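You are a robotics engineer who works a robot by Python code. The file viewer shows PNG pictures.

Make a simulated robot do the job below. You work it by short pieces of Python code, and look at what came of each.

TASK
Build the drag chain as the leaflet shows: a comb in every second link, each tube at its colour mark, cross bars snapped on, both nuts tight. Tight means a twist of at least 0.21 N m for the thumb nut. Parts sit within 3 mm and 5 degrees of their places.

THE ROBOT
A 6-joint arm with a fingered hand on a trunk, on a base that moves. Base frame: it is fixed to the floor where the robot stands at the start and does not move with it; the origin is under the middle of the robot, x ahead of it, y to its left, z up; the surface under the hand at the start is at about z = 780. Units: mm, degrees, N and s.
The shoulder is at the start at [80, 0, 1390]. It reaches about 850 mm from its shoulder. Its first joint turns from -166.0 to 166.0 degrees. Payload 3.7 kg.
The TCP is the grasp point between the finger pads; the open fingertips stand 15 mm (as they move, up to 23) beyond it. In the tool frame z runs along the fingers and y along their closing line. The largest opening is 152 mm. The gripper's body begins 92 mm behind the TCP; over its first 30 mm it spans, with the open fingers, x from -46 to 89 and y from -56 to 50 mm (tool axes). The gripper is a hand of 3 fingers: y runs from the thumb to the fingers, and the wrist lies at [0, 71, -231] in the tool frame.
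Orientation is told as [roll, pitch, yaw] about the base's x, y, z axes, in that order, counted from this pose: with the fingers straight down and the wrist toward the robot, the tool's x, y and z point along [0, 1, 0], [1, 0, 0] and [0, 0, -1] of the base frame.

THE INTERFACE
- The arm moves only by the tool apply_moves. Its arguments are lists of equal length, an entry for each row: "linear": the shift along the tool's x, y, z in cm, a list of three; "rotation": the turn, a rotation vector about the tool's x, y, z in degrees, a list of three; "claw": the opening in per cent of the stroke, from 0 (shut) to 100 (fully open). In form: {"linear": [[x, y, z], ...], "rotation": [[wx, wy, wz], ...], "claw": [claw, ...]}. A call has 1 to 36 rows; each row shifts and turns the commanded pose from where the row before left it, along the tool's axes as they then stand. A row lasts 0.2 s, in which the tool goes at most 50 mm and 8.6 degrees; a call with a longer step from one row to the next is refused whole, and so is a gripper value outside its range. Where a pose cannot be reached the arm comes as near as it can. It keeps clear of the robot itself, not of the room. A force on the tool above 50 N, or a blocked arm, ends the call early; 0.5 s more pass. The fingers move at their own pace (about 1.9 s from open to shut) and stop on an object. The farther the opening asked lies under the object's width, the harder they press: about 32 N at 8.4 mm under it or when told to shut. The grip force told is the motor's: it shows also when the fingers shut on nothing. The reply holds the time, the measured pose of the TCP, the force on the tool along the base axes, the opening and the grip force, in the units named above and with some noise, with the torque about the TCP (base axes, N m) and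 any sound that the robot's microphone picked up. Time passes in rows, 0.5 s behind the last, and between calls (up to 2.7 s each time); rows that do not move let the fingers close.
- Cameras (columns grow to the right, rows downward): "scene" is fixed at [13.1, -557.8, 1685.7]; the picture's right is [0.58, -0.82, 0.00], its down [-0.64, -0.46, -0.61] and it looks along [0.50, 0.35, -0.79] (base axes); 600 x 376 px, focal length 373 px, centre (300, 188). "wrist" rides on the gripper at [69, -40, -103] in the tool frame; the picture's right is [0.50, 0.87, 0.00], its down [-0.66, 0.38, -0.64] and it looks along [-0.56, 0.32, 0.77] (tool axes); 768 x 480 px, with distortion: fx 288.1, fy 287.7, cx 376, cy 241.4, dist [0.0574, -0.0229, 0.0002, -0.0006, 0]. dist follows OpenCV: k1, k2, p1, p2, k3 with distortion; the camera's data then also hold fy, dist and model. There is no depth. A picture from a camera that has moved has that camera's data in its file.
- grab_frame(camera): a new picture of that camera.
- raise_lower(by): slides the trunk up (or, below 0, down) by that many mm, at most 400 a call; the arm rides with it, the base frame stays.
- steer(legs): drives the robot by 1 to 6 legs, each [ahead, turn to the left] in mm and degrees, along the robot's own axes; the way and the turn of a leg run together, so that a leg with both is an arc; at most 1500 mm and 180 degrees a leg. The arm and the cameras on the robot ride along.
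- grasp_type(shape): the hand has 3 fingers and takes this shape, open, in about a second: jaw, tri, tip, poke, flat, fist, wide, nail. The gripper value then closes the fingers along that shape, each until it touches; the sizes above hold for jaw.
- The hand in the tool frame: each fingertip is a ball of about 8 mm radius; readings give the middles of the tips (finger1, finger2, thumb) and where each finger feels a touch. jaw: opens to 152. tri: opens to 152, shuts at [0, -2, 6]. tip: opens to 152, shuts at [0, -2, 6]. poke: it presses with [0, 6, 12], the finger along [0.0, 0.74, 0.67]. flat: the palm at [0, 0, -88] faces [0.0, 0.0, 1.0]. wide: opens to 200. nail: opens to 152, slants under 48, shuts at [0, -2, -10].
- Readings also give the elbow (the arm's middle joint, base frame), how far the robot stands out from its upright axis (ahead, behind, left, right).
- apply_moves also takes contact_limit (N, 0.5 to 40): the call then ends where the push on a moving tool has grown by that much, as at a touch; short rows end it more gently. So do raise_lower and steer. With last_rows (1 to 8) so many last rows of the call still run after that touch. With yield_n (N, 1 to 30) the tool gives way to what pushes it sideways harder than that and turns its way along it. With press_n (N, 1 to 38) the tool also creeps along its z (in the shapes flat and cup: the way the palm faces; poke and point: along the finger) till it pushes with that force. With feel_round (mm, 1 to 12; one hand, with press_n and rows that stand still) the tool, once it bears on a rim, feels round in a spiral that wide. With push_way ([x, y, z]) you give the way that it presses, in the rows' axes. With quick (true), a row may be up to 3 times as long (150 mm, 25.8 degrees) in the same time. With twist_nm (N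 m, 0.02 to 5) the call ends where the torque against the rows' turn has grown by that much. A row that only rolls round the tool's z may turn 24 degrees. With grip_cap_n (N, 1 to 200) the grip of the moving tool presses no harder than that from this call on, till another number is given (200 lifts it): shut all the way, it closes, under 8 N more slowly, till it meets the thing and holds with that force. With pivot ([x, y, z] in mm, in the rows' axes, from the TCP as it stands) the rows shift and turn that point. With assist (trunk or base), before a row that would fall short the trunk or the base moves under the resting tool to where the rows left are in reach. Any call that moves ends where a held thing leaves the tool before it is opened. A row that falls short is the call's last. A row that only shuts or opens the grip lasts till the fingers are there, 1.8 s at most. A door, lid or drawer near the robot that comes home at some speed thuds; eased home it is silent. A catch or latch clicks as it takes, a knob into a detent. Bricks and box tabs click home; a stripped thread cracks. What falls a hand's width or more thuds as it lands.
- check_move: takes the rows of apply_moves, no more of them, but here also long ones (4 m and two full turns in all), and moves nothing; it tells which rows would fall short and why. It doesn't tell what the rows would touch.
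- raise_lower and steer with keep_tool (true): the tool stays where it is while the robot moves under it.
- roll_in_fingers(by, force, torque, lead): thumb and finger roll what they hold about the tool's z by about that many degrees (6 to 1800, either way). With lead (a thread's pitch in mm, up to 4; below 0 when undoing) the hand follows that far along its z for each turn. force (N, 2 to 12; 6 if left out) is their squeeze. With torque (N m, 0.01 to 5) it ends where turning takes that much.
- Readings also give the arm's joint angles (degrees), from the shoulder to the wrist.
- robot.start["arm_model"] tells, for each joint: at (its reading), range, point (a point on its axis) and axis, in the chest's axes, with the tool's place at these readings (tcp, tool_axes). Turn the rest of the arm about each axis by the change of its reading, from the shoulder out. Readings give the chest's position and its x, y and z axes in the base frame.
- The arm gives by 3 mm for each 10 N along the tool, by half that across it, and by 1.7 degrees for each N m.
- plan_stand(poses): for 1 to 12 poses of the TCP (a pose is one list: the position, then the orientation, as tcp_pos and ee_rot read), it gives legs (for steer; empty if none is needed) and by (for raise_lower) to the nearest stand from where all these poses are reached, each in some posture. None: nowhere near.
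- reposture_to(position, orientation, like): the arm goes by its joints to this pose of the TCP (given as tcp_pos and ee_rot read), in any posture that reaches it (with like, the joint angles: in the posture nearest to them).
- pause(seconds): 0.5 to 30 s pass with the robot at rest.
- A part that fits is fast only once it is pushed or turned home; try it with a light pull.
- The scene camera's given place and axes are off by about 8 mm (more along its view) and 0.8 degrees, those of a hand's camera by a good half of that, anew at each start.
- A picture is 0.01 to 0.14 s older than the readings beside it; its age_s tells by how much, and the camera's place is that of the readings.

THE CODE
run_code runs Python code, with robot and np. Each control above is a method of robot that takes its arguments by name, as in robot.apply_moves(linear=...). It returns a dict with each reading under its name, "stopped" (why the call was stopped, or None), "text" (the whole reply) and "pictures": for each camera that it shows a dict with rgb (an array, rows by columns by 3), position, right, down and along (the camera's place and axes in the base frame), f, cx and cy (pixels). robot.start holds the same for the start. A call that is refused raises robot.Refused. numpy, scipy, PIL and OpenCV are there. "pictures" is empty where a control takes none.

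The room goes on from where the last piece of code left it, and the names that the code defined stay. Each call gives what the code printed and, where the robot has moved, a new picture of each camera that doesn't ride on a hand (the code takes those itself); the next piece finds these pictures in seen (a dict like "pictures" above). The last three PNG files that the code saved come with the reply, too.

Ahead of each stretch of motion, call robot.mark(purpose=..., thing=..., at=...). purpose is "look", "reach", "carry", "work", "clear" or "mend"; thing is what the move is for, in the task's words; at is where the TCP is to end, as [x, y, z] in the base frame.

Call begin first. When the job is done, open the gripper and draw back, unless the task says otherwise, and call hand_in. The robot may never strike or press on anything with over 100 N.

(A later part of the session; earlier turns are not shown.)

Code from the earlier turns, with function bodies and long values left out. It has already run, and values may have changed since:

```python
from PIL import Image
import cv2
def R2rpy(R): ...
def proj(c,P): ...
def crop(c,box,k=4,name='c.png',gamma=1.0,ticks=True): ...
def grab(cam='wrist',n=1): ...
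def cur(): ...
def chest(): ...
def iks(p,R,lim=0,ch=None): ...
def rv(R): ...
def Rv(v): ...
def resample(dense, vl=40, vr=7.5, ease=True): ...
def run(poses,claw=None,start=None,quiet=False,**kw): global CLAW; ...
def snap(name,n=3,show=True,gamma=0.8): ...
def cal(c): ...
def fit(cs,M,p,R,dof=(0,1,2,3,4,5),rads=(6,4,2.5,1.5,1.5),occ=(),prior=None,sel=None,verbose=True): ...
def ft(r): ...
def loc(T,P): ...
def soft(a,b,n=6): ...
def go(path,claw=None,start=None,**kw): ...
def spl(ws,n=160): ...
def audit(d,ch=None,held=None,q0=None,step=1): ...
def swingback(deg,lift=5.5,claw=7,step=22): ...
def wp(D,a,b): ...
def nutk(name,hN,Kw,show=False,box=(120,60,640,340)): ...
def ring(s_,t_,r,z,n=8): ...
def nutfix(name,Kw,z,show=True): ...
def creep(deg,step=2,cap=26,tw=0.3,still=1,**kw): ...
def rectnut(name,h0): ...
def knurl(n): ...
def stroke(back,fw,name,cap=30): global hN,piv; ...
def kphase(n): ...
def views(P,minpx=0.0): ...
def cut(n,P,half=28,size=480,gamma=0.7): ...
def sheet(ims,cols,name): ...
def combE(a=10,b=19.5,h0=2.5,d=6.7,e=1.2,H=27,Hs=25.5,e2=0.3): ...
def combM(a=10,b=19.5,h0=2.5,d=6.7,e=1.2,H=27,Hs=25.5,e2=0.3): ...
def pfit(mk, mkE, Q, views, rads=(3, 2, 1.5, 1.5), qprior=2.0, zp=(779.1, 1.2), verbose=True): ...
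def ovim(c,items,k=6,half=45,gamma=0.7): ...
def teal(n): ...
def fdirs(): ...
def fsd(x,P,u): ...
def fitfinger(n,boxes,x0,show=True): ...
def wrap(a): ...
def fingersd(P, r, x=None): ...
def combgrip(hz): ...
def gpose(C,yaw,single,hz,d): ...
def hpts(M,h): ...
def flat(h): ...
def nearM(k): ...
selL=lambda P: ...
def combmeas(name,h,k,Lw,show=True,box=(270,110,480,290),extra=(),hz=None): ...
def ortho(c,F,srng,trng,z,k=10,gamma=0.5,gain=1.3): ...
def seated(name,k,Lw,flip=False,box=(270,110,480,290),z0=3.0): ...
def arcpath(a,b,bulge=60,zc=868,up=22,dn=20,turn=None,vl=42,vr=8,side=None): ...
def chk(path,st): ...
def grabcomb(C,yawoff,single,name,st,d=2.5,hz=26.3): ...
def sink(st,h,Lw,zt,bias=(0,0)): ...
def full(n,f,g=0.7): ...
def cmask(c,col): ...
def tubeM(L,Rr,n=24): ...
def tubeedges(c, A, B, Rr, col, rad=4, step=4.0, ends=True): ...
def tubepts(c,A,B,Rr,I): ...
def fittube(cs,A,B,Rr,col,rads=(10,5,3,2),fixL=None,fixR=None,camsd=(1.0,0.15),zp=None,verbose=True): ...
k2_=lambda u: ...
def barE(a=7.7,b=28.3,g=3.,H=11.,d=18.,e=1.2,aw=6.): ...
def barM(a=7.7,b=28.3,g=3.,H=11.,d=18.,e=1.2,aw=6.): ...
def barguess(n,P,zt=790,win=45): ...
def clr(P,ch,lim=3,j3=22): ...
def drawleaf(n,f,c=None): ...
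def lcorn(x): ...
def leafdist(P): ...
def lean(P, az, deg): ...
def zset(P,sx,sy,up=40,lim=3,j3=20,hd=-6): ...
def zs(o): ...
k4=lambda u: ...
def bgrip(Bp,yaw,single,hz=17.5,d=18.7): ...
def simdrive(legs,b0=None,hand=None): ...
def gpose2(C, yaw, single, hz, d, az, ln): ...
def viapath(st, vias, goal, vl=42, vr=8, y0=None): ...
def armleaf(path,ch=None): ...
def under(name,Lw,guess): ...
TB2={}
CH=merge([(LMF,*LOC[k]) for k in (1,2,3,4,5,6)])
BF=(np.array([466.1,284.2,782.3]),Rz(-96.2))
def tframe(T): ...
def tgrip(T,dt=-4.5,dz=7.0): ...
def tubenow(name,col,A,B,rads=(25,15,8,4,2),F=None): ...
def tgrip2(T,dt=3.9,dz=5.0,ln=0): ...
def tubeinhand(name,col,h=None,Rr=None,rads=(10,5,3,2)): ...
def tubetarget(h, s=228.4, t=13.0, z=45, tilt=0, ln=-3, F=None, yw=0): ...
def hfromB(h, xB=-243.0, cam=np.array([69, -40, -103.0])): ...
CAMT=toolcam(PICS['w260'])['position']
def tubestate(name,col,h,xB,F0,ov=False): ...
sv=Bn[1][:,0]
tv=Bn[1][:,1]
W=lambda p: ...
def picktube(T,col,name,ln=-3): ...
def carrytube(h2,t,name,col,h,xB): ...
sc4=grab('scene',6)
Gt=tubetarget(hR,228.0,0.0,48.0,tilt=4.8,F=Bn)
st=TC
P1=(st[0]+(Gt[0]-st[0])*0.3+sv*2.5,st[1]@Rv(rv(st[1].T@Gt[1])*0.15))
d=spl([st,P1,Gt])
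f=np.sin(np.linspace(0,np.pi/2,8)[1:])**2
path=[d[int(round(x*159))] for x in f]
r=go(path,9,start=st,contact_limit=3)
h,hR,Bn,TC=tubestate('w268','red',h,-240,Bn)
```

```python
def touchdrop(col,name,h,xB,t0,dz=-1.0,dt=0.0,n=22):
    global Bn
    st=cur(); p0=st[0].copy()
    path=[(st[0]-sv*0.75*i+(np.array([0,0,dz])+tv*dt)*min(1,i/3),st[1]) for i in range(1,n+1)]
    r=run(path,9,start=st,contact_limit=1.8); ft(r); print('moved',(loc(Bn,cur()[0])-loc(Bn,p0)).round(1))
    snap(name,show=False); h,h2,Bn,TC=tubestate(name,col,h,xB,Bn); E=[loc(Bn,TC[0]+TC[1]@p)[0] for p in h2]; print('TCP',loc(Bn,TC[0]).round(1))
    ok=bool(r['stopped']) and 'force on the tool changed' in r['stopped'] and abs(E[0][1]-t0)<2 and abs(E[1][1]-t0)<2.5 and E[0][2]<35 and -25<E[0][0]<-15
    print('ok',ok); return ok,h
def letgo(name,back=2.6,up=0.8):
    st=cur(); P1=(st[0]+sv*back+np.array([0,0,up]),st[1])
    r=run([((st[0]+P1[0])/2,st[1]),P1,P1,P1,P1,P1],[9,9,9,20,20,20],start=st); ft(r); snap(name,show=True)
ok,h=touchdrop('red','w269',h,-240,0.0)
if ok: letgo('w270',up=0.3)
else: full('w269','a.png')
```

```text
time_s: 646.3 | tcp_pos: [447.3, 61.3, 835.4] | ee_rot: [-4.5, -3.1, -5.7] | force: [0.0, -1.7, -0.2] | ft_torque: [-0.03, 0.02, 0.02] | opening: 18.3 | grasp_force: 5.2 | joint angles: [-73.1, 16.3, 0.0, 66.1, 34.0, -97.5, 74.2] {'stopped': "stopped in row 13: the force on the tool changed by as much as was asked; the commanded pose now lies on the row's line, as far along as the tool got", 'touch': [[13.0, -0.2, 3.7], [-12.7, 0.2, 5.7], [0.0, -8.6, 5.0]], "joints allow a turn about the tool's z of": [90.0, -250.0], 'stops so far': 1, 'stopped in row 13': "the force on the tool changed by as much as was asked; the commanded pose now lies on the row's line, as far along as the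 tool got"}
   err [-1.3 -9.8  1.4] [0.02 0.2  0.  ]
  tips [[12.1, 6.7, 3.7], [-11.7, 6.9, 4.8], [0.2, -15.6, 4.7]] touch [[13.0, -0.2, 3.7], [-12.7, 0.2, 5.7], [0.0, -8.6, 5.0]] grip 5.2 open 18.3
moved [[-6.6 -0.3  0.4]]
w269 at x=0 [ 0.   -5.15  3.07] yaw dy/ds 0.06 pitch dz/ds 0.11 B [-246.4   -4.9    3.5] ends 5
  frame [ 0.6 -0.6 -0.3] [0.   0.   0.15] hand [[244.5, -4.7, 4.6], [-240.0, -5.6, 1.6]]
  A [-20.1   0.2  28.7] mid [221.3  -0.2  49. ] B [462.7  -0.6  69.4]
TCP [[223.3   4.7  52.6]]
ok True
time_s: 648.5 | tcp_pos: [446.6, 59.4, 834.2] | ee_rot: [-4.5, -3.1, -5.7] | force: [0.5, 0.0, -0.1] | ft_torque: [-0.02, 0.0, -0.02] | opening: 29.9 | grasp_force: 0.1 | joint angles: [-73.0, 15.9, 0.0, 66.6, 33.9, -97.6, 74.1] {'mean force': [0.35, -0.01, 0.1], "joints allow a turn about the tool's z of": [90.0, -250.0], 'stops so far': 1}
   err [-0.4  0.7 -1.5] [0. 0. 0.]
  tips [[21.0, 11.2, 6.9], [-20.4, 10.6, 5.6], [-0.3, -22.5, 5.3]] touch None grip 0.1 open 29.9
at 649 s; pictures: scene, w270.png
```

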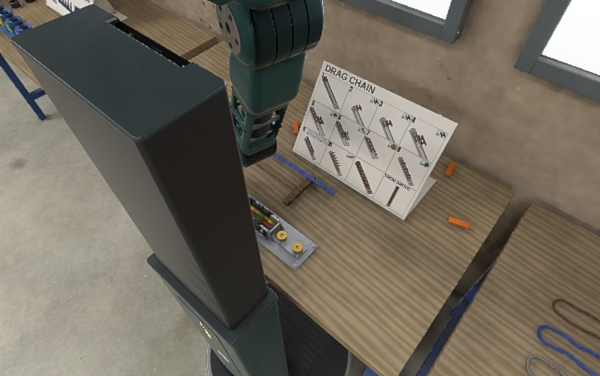

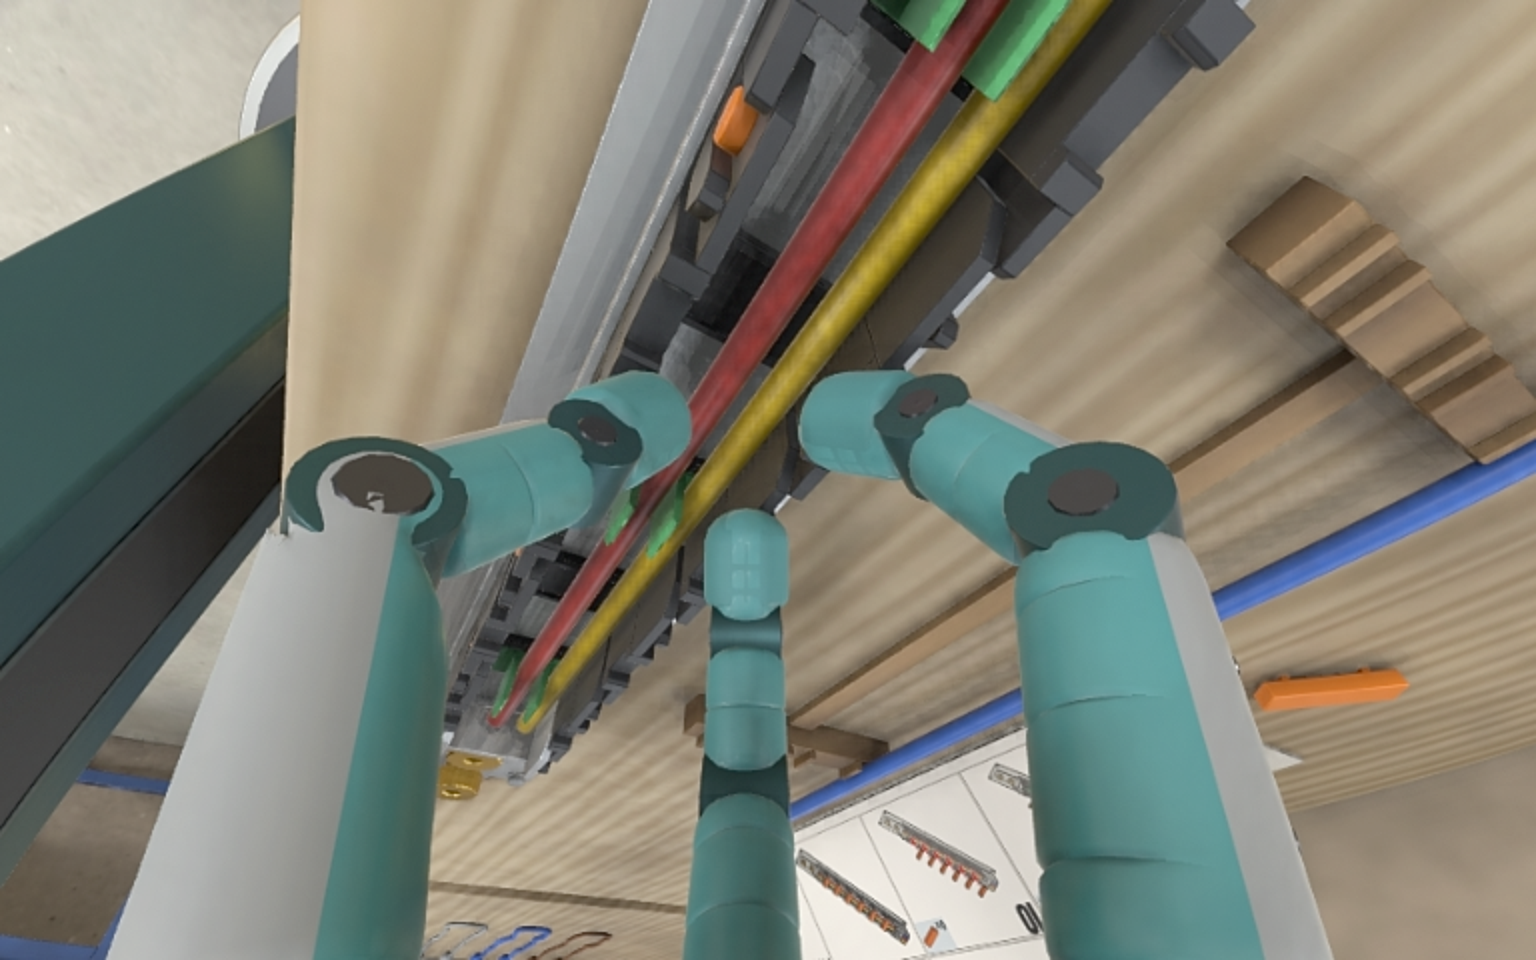

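```python
def endview(name,lanes,f='a.png'):
    c=cal(name); Fn=fit(c,CH,Bn[0],Bn[1],dof=(0,1,2,5),rads=(4,2.5,1.5,1.5))
    W=lambda p:Fn[0]+Fn[1]@np.array(p,float); u0=proj(c,W([460,0,15])).round().astype(int)
    box=(u0[0]-40,u0[1]-40,u0[0]+40,u0[1]+35); im=crop(c,box,12,None,0.6)
    for t in lanes:
        for a in np.radians(np.arange(0,360,20)):
            q=(proj(c,W([467,t+4.8*np.cos(a),11.5+4.8*np.sin(a)]))-box[:2]+.5)*12; cv2.circle(im,tuple(q.round().astype(int).tolist()),1,(0,255,255),-1)
    Image.fromarray(im).save(f); return Fn
Fn=endview('w270',(0,13.8))
for n in ('w257','w259','w265','w266'):
    T=fittube([cal(n)],TB2['blu'][0],TB2['blu'][1],4.8,'blu',fixL=484.5,zp=(799,0.1),camsd=(0.01,0.01))
TBl=(np.array([665.8,220.4,799.]),np.array([612.0,-261.1,799.]),4.8)
for ln in (-3,-5):
    g=tgrip2(TBl,ln=ln); print(ln,[[q.round(1).tolist() for q in iks(g[0]+[0,0,dz],g[1],0) if q[5]<0] for dz in (0,45)], clr(g,chest()))
```

```text
fit n [1888] of [2134] rms 0.31 p [464.81 282.98 781.66] rpy [  0.     0.   -96.01] sd [0.04 0.11 0.08 0.02]
blu [665.4 221.5 799. ] [ 612.5 -260.1  799. ] R 4.72 L 484.5 yaw -96.27 n [(135, 0, 3)] rms 0.29
blu [664.7 221.  799. ] [ 611.3 -260.6  799. ] R 4.74 L 484.5 yaw -96.33 n [(122, 0, 5)] rms 0.24
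blu [663.4 219.3 799. ] [ 612.8 -262.5  799. ] R 4.73 L 484.5 yaw -96.0 n [(83, 0, 3)] rms 0.3
blu [664.6 218.1 799. ] [ 613.2 -263.6  799. ] R 4.75 L 484.5 yaw -96.09 n [(121, 0, 4)] rms 0.24
-3 [[[-42.4, 30.4, 0.0, 35.1, 24.0, -94.3, 38.0]], [[-42.4, 24.6, 0.0, 56.3, 25.3, -108.2, 44.5]]] (78, 34, 302, 'R', 37)
-5 [[[-43.2, 27.8, 0.0, 40.4, 23.2, -94.9, 39.6]], [[-43.2, 23.0, 0.0, 59.3, 24.3, -107.8, 45.4]]] (86, 34, 310, 'R', 39)
at 649 s; pictures: a.png
```

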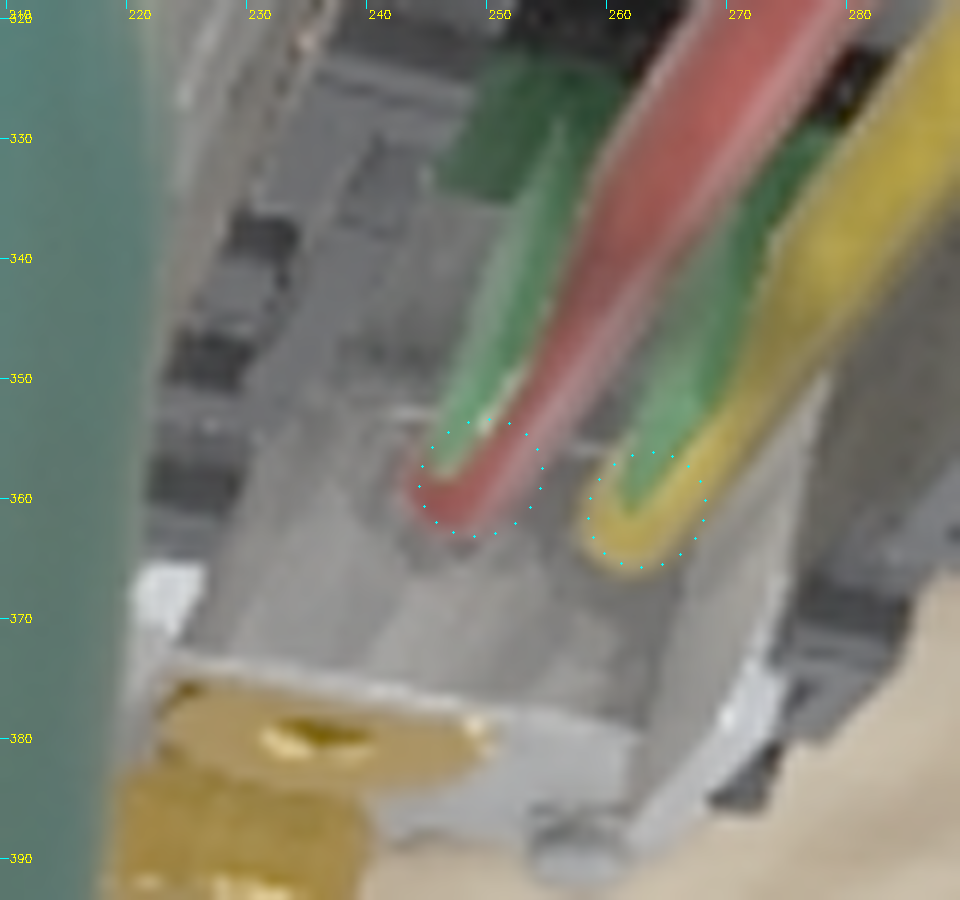

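```python
TBl=(np.array([665.0,220.2,799.]),np.array([612.3,-261.4,799.]),4.8)
G=tgrip2(TBl,dt=4.0,dz=3.6,ln=-4); F3=tframe(TBl)
robot.mark(purpose='reach',thing='blue tube',at=G[0].round(1).tolist())
st=cur(); Hv=(G[0]+[0,0,24]+F3[1][:,1]*0.5,G[1])
a=(st[0]+[0,0,12]+(Hv[0]-st[0])*0.08,st[1]@Rv(rv(st[1].T@Hv[1])*0.08)); b=(np.r_[(st[0]+(Hv[0]-st[0])*0.8)[:2],st[0][2]+9],st[1]@Rv(rv(st[1].T@Hv[1])*0.85))
path=resample(spl([st,a,b,Hv]),34,7); x,y=path[-2],path[-1]; path=path[:-1]+[(x[0]+(y[0]-x[0])*f,y[1]) for f in (0.75,1)]; audit(path)
r=go(path,24,start=st)
st=cur(); G1=(G[0]+F3[1][:,1]*0.3,G[1])
r=run(soft(st,G1,5),[24,24,23,22,21],start=st,contact_limit=5)
if not r['stopped']:
    st=cur(); e=G[0]-st[0]; Gc=(st[0]+e*0.6,G[1]); cl=[17,14,11.5,9,9,9]
    r=run([Gc]*len(cl),cl,start=st,grip_cap_n=5); ft(r); print(cur()[0]-G[0])
    snap('w271',show=True); h=tubeinhand('w271','blu'); print(np.round(hfromB(h,-242.5,CAMT),1))
```

```text
q min [ -71.   15.   49.   24. -109.   42.] max [ -43.   26.   74.   34. -101.   74.] jump 8.2 leaf 44.0 wall 305.0 low [824, 836, 841, 839, 833, 824, 813, 808, 807]
time_s: 650.6 | tcp_pos: [643.6, -22.5, 827.0] | ee_rot: [-0.5, -4.0, -6.0] | force: [0.3, 0.5, -0.1] | ft_torque: [0.03, 0.01, 0.0] | opening: 35.6 | grasp_force: 0.1 | joint angles: [-42.8, 26.1, 0.0, 48.9, 23.7, -102.3, 42.0] {"joints allow a turn about the tool's z of": [120.0, -220.0], 'stops so far': 1}
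   err [ 0.7 -1.4  0.1] [-0.5   0.05  0.21]
time_s: 652.2 | tcp_pos: [642.2, -20.1, 803.6] | ee_rot: [0.3, -4.2, -6.5] | force: [0.0, 0.2, 0.6] | ft_torque: [0.02, -0.04, 0.01] | opening: 30.5 | grasp_force: 0.1 | joint angles: [-42.9, 29.3, 0.0, 37.4, 23.8, -94.0, 38.8] {"joints allow a turn about the tool's z of": [120.0, -30.0], 'stops so far': 1}
   err [-0.5  0.9  0.7] [ 0.28 -0.23 -0.23]
time_s: 654.7 | tcp_pos: [643.3, -20.2, 802.8] | ee_rot: [0.0, -3.9, -6.3] | force: [1.1, 0.4, -1.0] | ft_torque: [-0.03, 0.02, -0.03] | opening: 17.2 | grasp_force: 5.0 | joint angles: [-42.9, 30.2, 0.0, 35.3, 23.6, -93.3, 38.2] {'mean force': [0.63, -0.01, -0.09], 'touch': [[11.7, 0.2, 1.6], [-11.5, -0.4, 1.8], [0.7, -8.6, 3.0]], "joints allow a turn about the tool's z of": [120.0, -20.0], 'stops so far': 1}
   err [ 1.   0.4 -0.4] [ 0.01  0.1  -0.06]
  tips [[10.4, 5.9, 4.7], [-11.5, 5.9, 4.5], [-0.5, -15.3, 4.3]] touch [[11.7, 0.2, 1.6], [-11.5, -0.4, 1.8], [0.7, -8.6, 3.0]] grip 5.0 open 17.2
[ 0.9330547   0.80673384 -0.07025648]
w271 at x=0 [ 0.   -4.41  3.01] yaw dy/ds 0.34 pitch dz/ds 1.05 B [-262.1   -2.8    7.8] ends 4
[[ 242.    -3.8    4.2]
 [-242.5   -5.     1.8]]
at 655 s; pictures: scene, w271.png
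```

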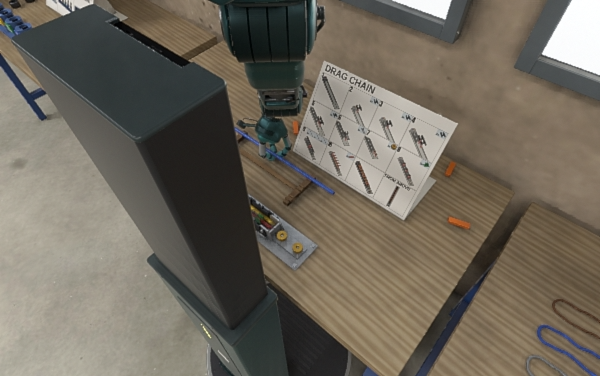

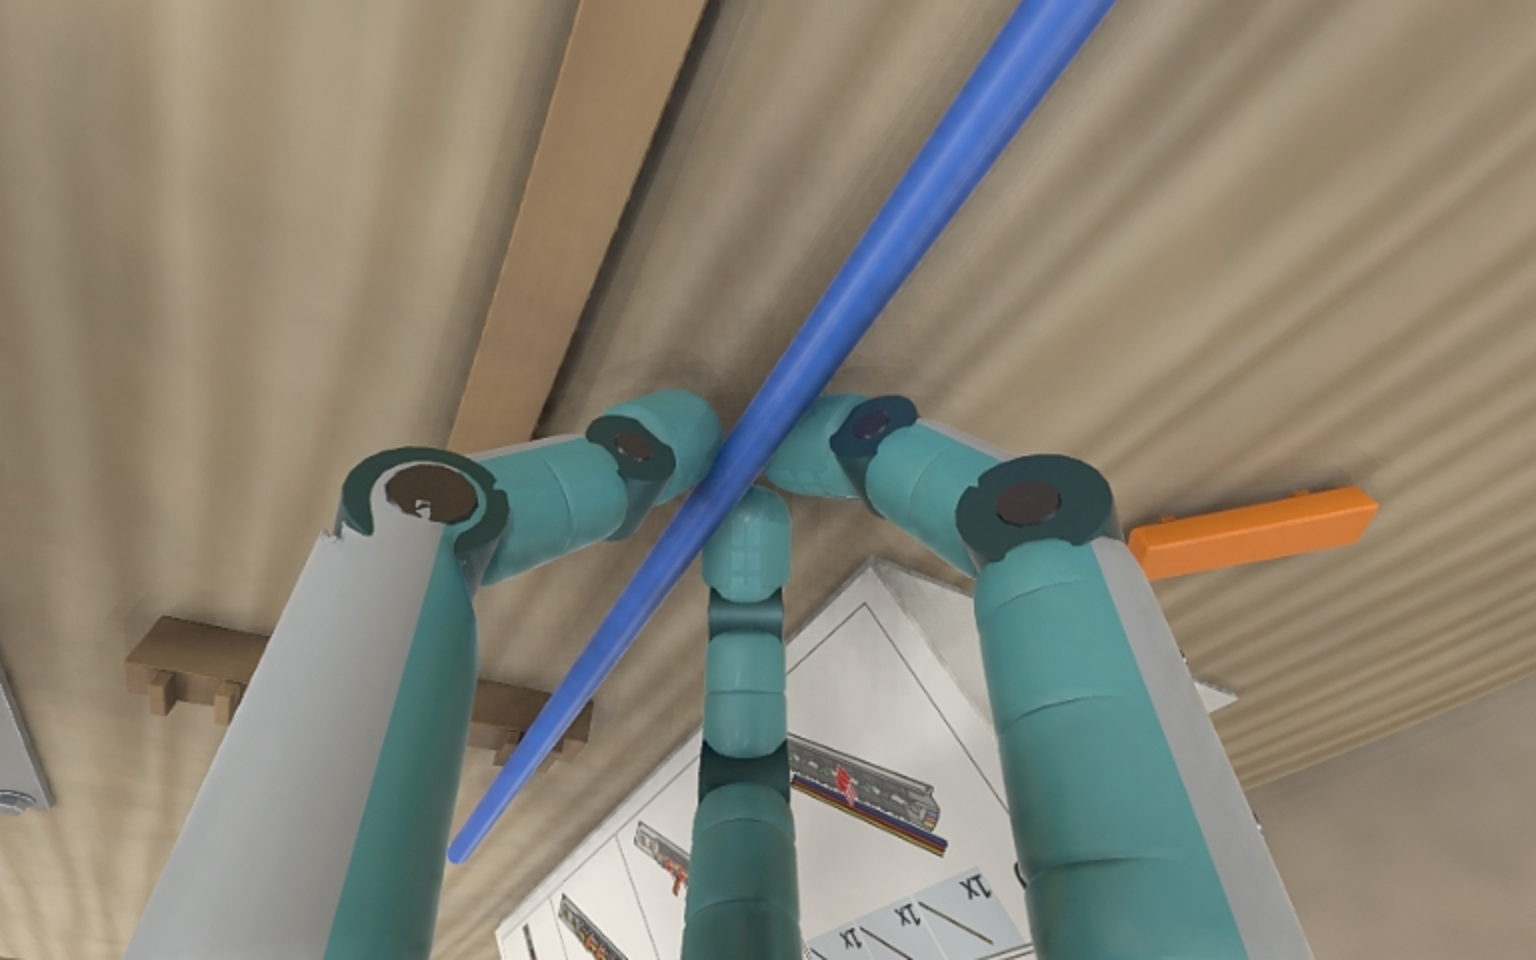

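```python
hB=hfromB(h,-243.5,CAMT)
robot.mark(purpose='carry',thing='blue tube',at=(BF[0]+BF[1]@[222,-9,53]).round(1).tolist())
st=cur(); Hv=tubetarget(hB,228.5,-13.2,59,tilt=2.3,ln=0,F=Bn)
up=[(st[0]+[0,0,z],st[1]) for z in (3,9,17,27)]
a=(st[0]+[-8,3,42],st[1]); b=(np.r_[(st[0]+(Hv[0]-st[0])*0.3)[:2],854],st[1]@Rv(rv(st[1].T@Hv[1])*0.15)); b2=(np.r_[(st[0]+(Hv[0]-st[0])*0.7)[:2],853],st[1]@Rv(rv(st[1].T@Hv[1])*0.55))
d=spl([up[-1],a,b,b2,Hv]); w=np.array([11,15,20,26,30,32,32,30,24,17,10,4.]); f=np.cumsum(w)/w.sum(); path=up+[d[int(round(x*159))] for x in f]
audit(path); print('lowest end',[round(min(loc(Bn,p[0]+p[1]@e)[0][2] for e in hB)) for p in path])
r=go(path,9,start=st); ft(r); snap('w272',show=True)
h,hB,Bn,TC=tubestate('w272','blu',h,-243.5,Bn)
sc4=grab('scene',6); crop(sc4,(250,203,290,245),20,'sc.png',0.8); print(proj(sc4,TC[0]+TC[1]@hB[1]),loc(Bn,TC[0]))
```

```text
q min [ -73.   13.   38.   24. -110.   39.] max [-43.  29.  75.  38. -95.  75.] jump 4.8 leaf 34.0 wall 304.0 low [786, 792, 800, 810, 819, 829, 835, 835, 834, 834, 834, 833, 830, 827, 826, 825]
lowest end [20, 26, 34, 44, 53, 63, 68, 67, 65, 64, 63, 60, 56, 52, 50, 49]
time_s: 658.4 | tcp_pos: [432.2, 59.5, 843.7] | ee_rot: [-2.0, 0.0, -5.9] | force: [0.5, -0.3, -0.1] | ft_torque: [0.0, 0.02, 0.0] | opening: 16.2 | grasp_force: 4.7 | joint angles: [-72.8, 13.2, 0.0, 72.0, 37.7, -98.9, 74.5] {'touch': [[10.3, -1.1, 1.5], [-10.4, -1.0, 1.3], [0.2, -9.9, 3.1]], "joints allow a turn about the tool's z of": [90.0, -40.0], 'stops so far': 1}
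   err [-0.5  0.8 -0.2] [ 0.09 -0.01  0.04]
  tips [[10.1, 5.5, 4.0], [-10.2, 6.3, 3.4], [0.1, -15.5, 5.6]] touch [[10.3, -1.1, 1.5], [-10.4, -1.0, 1.3], [0.2, -9.9, 3.1]] grip 4.7 open 16.2
w272 at x=0 [ 0.   -5.68  0.85] yaw dy/ds 0.52 pitch dz/ds 1.17 B [-265.9   -3.3    6.3] ends 1
  frame [-0.3  0.3 -0.1] [0.   0.   0.09] hand [[241.0, -5.7, 2.1], [-243.5, -5.7, -0.4]]
  A [-13.4 -16.6  50.9] mid [228.7 -16.   60.7] B [470.7 -15.4  70.5]
[268.5470021  222.24029388] [[227.36879388 -10.31160689  61.49302042]]
at 658 s; pictures: scene, w272.png, sc.png
```

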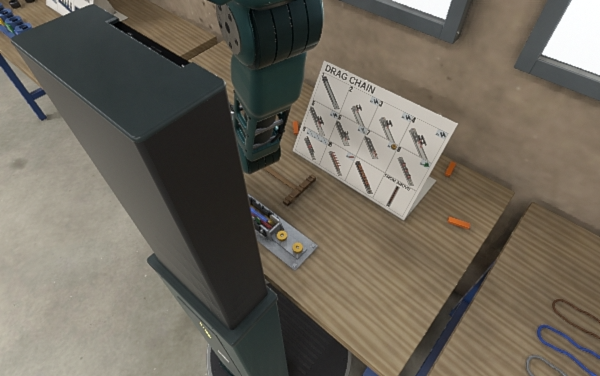

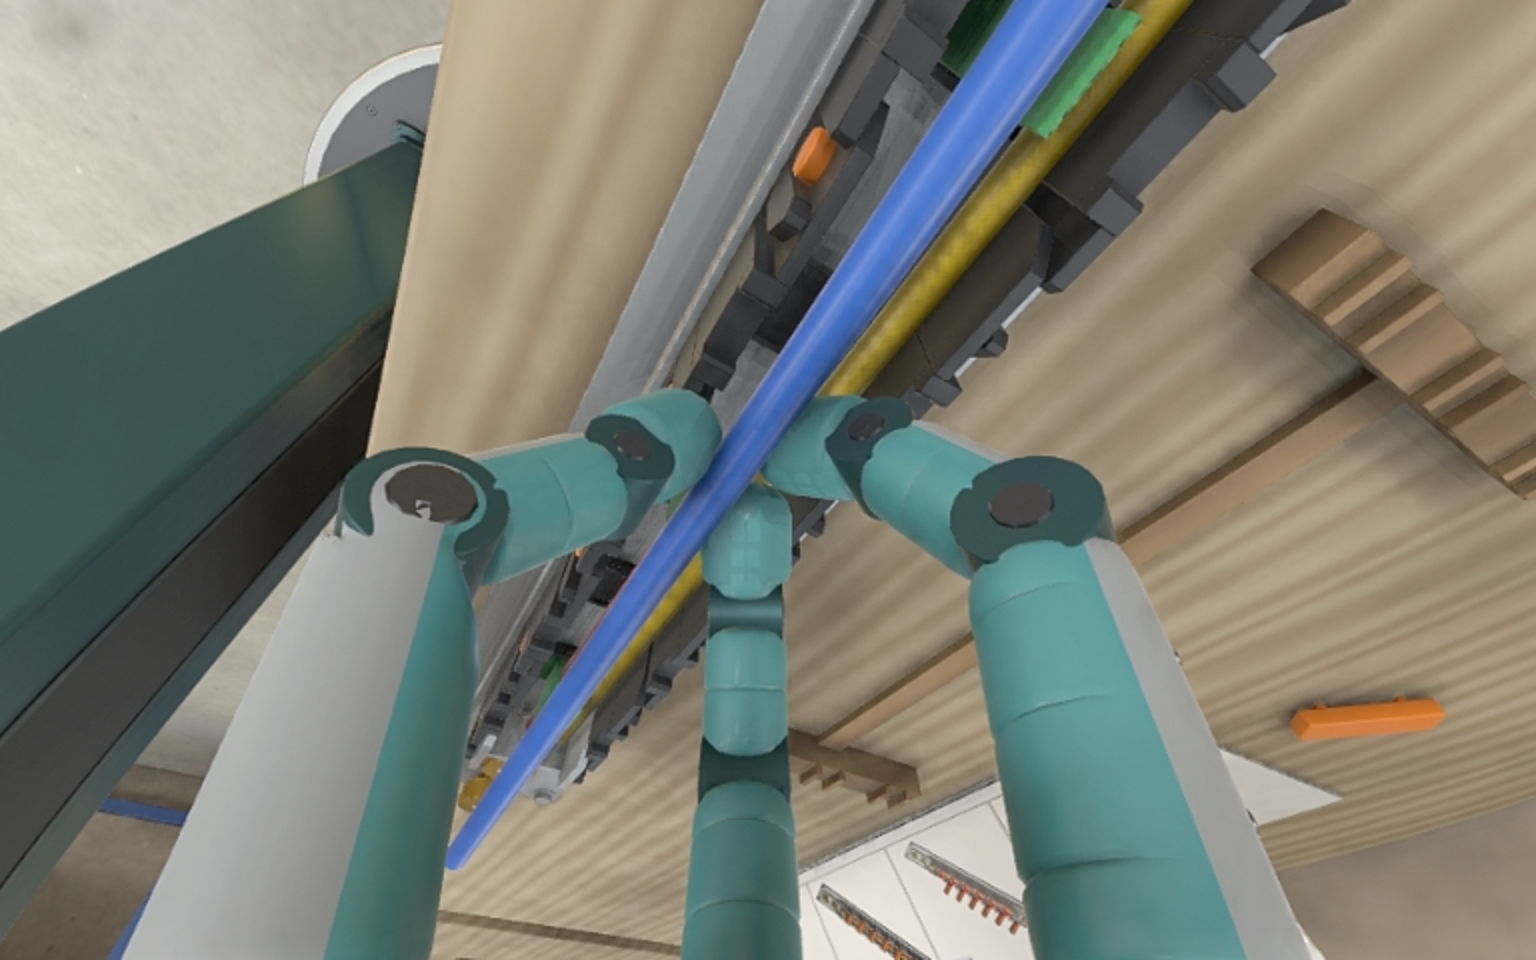

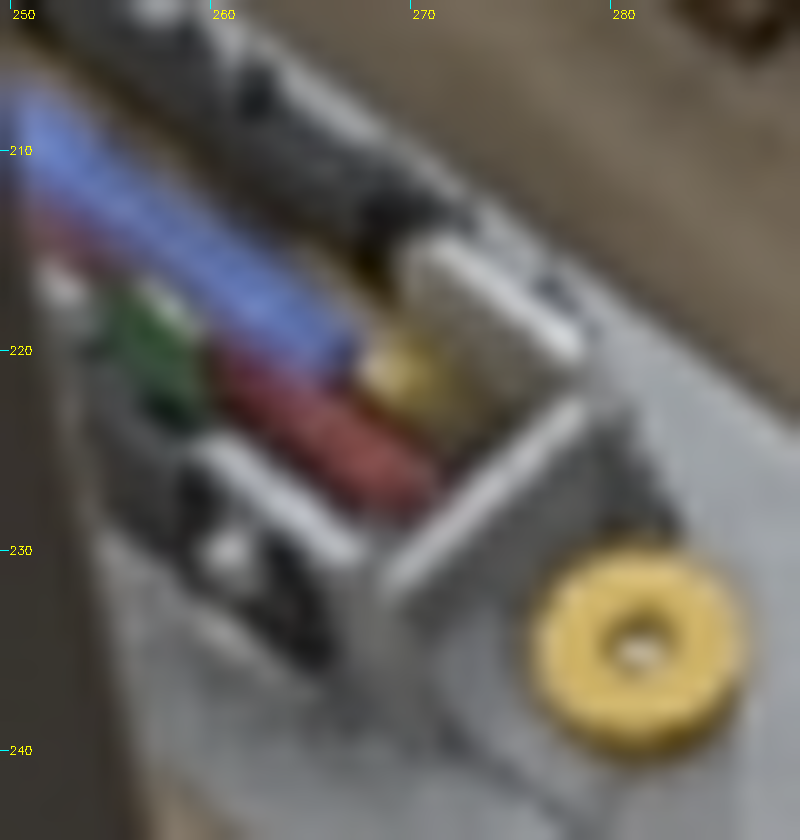

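```python
hB=hfromB(h,-241.5,CAMT)
Gt=tubetarget(hB,228.0,-12.9,51.0,tilt=5.4,ln=0.5,F=Bn); print(loc(Bn,Gt[0]),R2rpy(Gt[1]),[loc(Bn,Gt[0]+Gt[1]@p).round(1).tolist() for p in hB])
st=TC
P1=(st[0]+(Gt[0]-st[0])*0.3+sv*1.0+tv*1.7,st[1]@Rv(rv(st[1].T@Gt[1])*0.15))
d=spl([st,P1,Gt]); f=np.sin(np.linspace(0,np.pi/2,8)[1:])**2; path=[d[int(round(x*159))] for x in f]
r=go(path,9,start=st,contact_limit=3); ft(r)
c=snap('w273',show=True)
h,hB,Bn,TC=tubestate('w273','blu',h,-241.5,Bn); print(loc(Bn,TC[0]))
```

```text
[[228.66620588  -7.21007086  51.86904253]] [-4.96650715  0.50164889 -6.11374094] [[[-13.2, -12.9, 28.2]], [[469.2, -12.9, 73.8]]]
time_s: 659.9 | tcp_pos: [435.0, 57.5, 835.4] | ee_rot: [-4.7, 0.5, -6.0] | force: [0.5, -0.5, 0.9] | ft_torque: [-0.03, -0.02, 0.01] | opening: 16.2 | grasp_force: 4.8 | joint angles: [-72.3, 15.9, 0.0, 65.7, 37.3, -98.6, 73.7] {'touch': [[10.4, -0.7, 1.6], [-9.7, -1.5, 1.7], [0.5, -9.8, 2.8]], "joints allow a turn about the tool's z of": [90.0, -60.0], 'stops so far': 1}
   err [ 0.1 -0.3  1.4] [ 0.26 -0.03  0.11]
  tips [[10.1, 5.5, 4.0], [-10.2, 6.3, 3.4], [0.1, -15.5, 5.6]] touch [[10.4, -0.7, 1.6], [-9.7, -1.5, 1.7], [0.5, -9.8, 2.8]] grip 4.8 open 16.2
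w273 at x=0 [ 0.   -5.84  0.53] yaw dy/ds 0.56 pitch dz/ds 1.45 B [-270.    -3.2    7.4] ends 2
  frame [ 0.8 -1.1 -0.2] [0.   0.   0.17] hand [[243.0, -5.5, 2.2], [-241.5, -6.2, -1.1]]
  A [-13.3 -11.6  30.2] mid [228.  -11.6  52. ] B [469.3 -11.6  73.8]
[[228.69260047  -5.74638638  52.51631747]]
at 660 s; pictures: scene, w273.png
```

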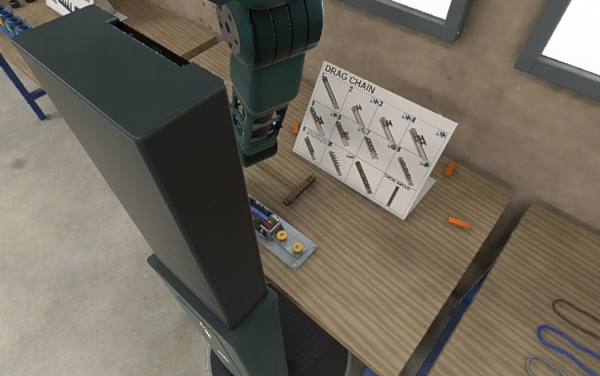

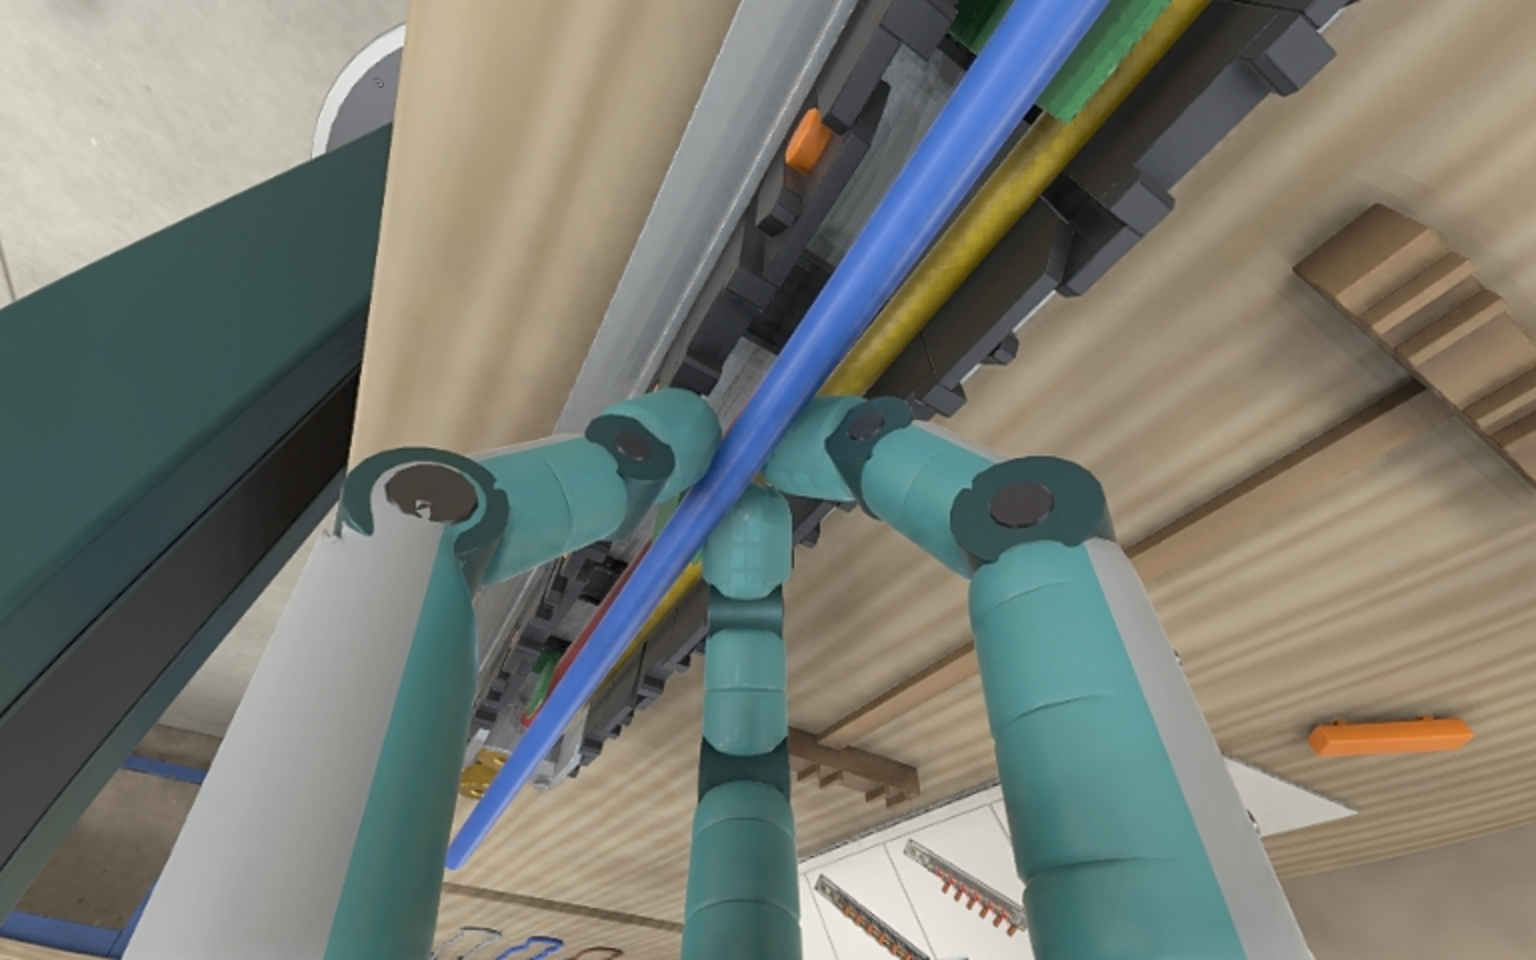

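```python
ok,h=touchdrop('blu','w274',h,-241.5,-13.7,dz=-0.5,dt=-2.1)
if ok: letgo('w275',up=0.5); Fn=endview('w275',(-13.8,0,13.8))
else: full('w274','a.png')
```

```text
time_s: 664.6 | tcp_pos: [433.6, 72.7, 833.9] | ee_rot: [-4.9, 0.7, -6.0] | force: [0.2, -0.5, -0.3] | ft_torque: [0.01, 0.0, 0.01] | opening: 12.8 | grasp_force: 0.5 | joint angles: [-73.4, 18.8, 0.0, 61.2, 37.5, -96.7, 73.6] {"joints allow a turn about the tool's z of": [90.0, -250.0], 'stops so far': 1}
   err [-1.1 -1.4 -1. ] [-0.18  0.22  0.  ]
  tips [[10.4, 6.9, 4.8], [-11.4, 6.9, 6.7], [0.1, -15.5, 5.6]] touch None grip 0.5 open 12.8
moved [[-15.   -3.   -1.5]]
w274 at x=0 [ 0.   -5.02 -2.32] yaw dy/ds 0.81 pitch dz/ds 1.01 B [-283.2   -1.     2.7] ends 1
  frame [-0.2 -1.2 -0.3] [0.   0.   0.18] hand [[242.8, -4.5, 4.1], [-241.5, -5.5, -8.7]]
  A [-27.2 -13.7  27.1] mid [213.5 -13.8  54.3] B [454.3 -13.9  81.4]
TCP [[214.4  -8.8  52. ]]
ok False
at 665 s; pictures: scene, a.png
```

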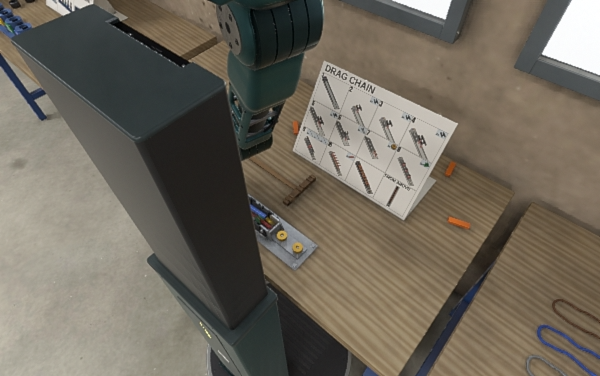

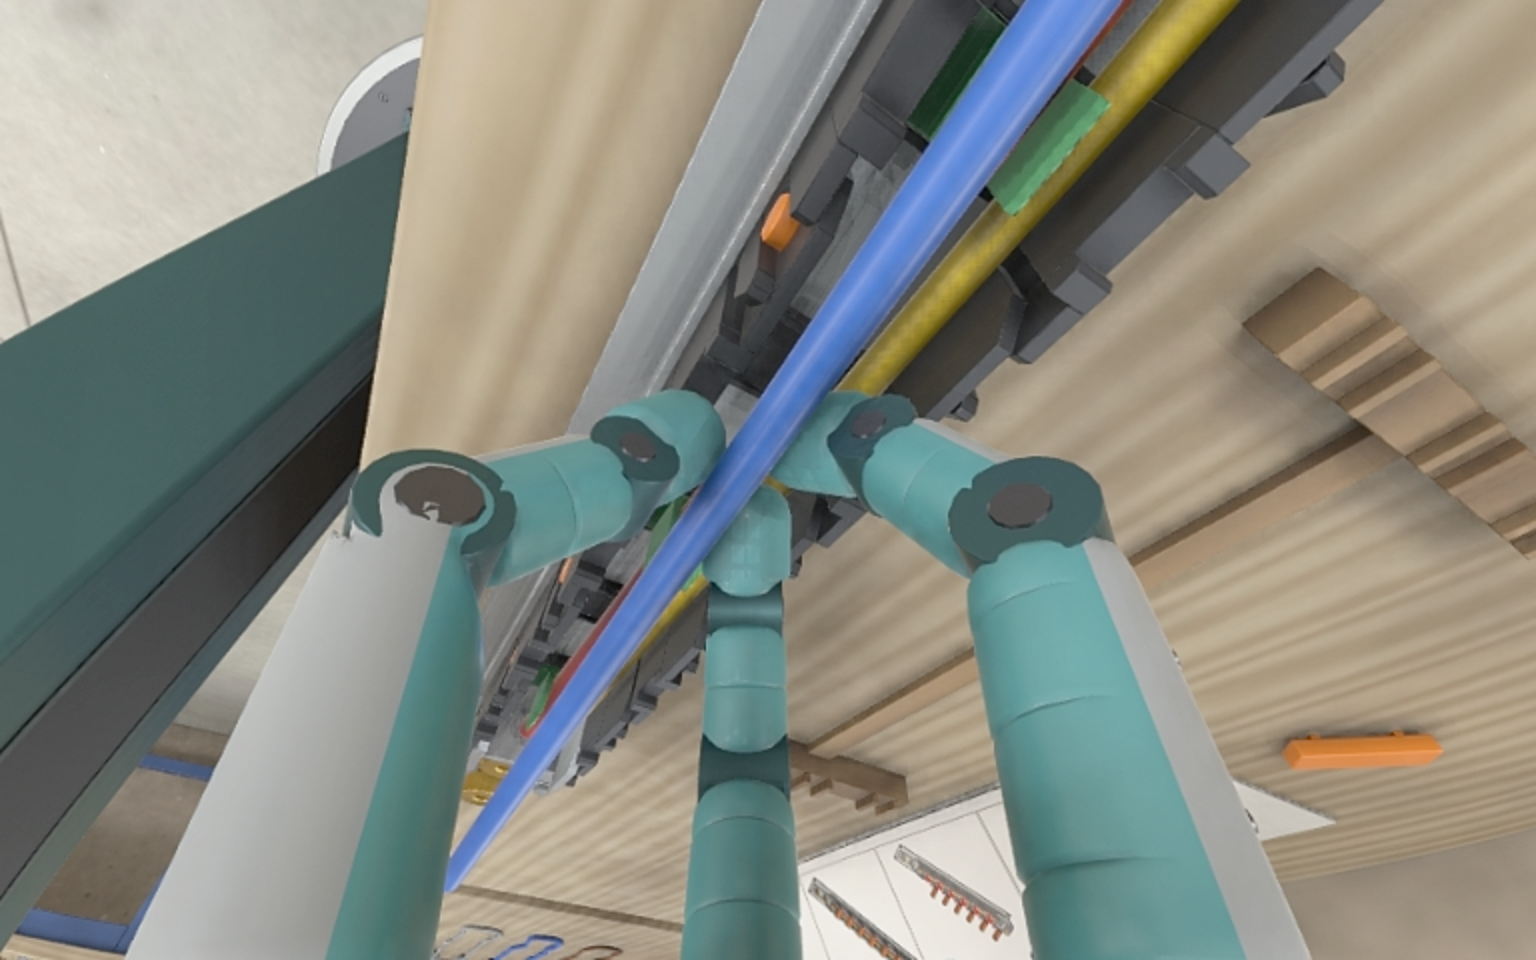

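```python
sc4=grab('scene',6); crop(sc4,(250,203,290,245),20,'sc.png',0.8)
for xB in (-241.5,-250,-258):
    h2=hfromB(h,xB,CAMT); print(xB,proj(sc4,TC[0]+TC[1]@h2[1]).round(1),[loc(Bn,TC[0]+TC[1]@p)[0].round(1).tolist() for p in h2])
```

```text
-241.5 [269.  218.9] [[-12.0, -10.6, 28.4], [469.6, -10.9, 81.4]]
-250 [271.7 220.8] [[-3.8, -11.5, 31.7], [478.3, -10.0, 79.8]]
-258 [274.2 222.7] [[3.9, -12.2, 34.5], [486.4, -9.1, 78.3]]
at 665 s; pictures: sc.png
```

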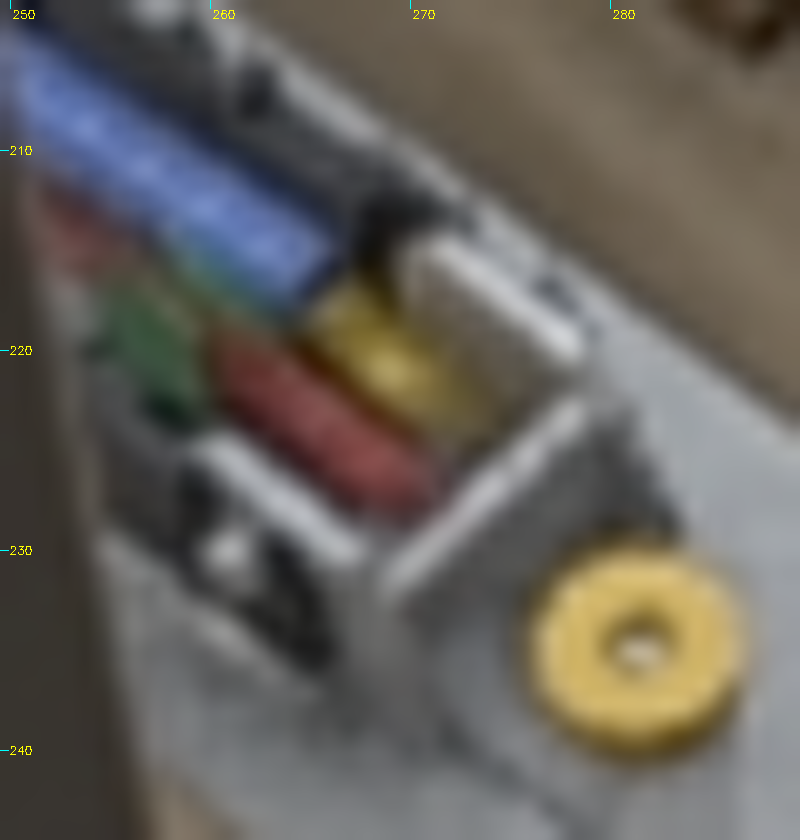

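```python
letgo('w275',back=2.7,up=0.3); Fn=endview('w275',(-13.8,0,13.8))
sc4=grab('scene',6); crop(sc4,(245,198,290,243),18,'sc.png',0.8);
```

```text
time_s: 666.5 | tcp_pos: [434.3, 69.1, 834.4] | ee_rot: [-4.9, 0.7, -6.0] | force: [0.1, 0.0, 0.1] | ft_torque: [-0.04, 0.02, -0.02] | opening: 31.1 | grasp_force: 0.1 | joint angles: [-73.1, 18.2, 0.0, 62.1, 37.4, -97.1, 73.6] {'mean force': [0.04, -0.07, -0.11], "joints allow a turn about the tool's z of": [90.0, -250.0], 'stops so far': 1}
   err [ 1.  -0.9  0.2] [0. 0. 0.]
  tips [[20.6, 12.1, 5.3], [-20.0, 12.2, 6.2], [0.0, -24.3, 6.3]] touch None grip 0.1 open 31.1
fit n [2051] of [2305] rms 0.31 p [465.7  283.84 782.44] rpy [  0.     0.   -96.06] sd [0.05 0.1  0.08 0.02]
at 667 s; pictures: scene, w275.png, a.png, sc.png
```

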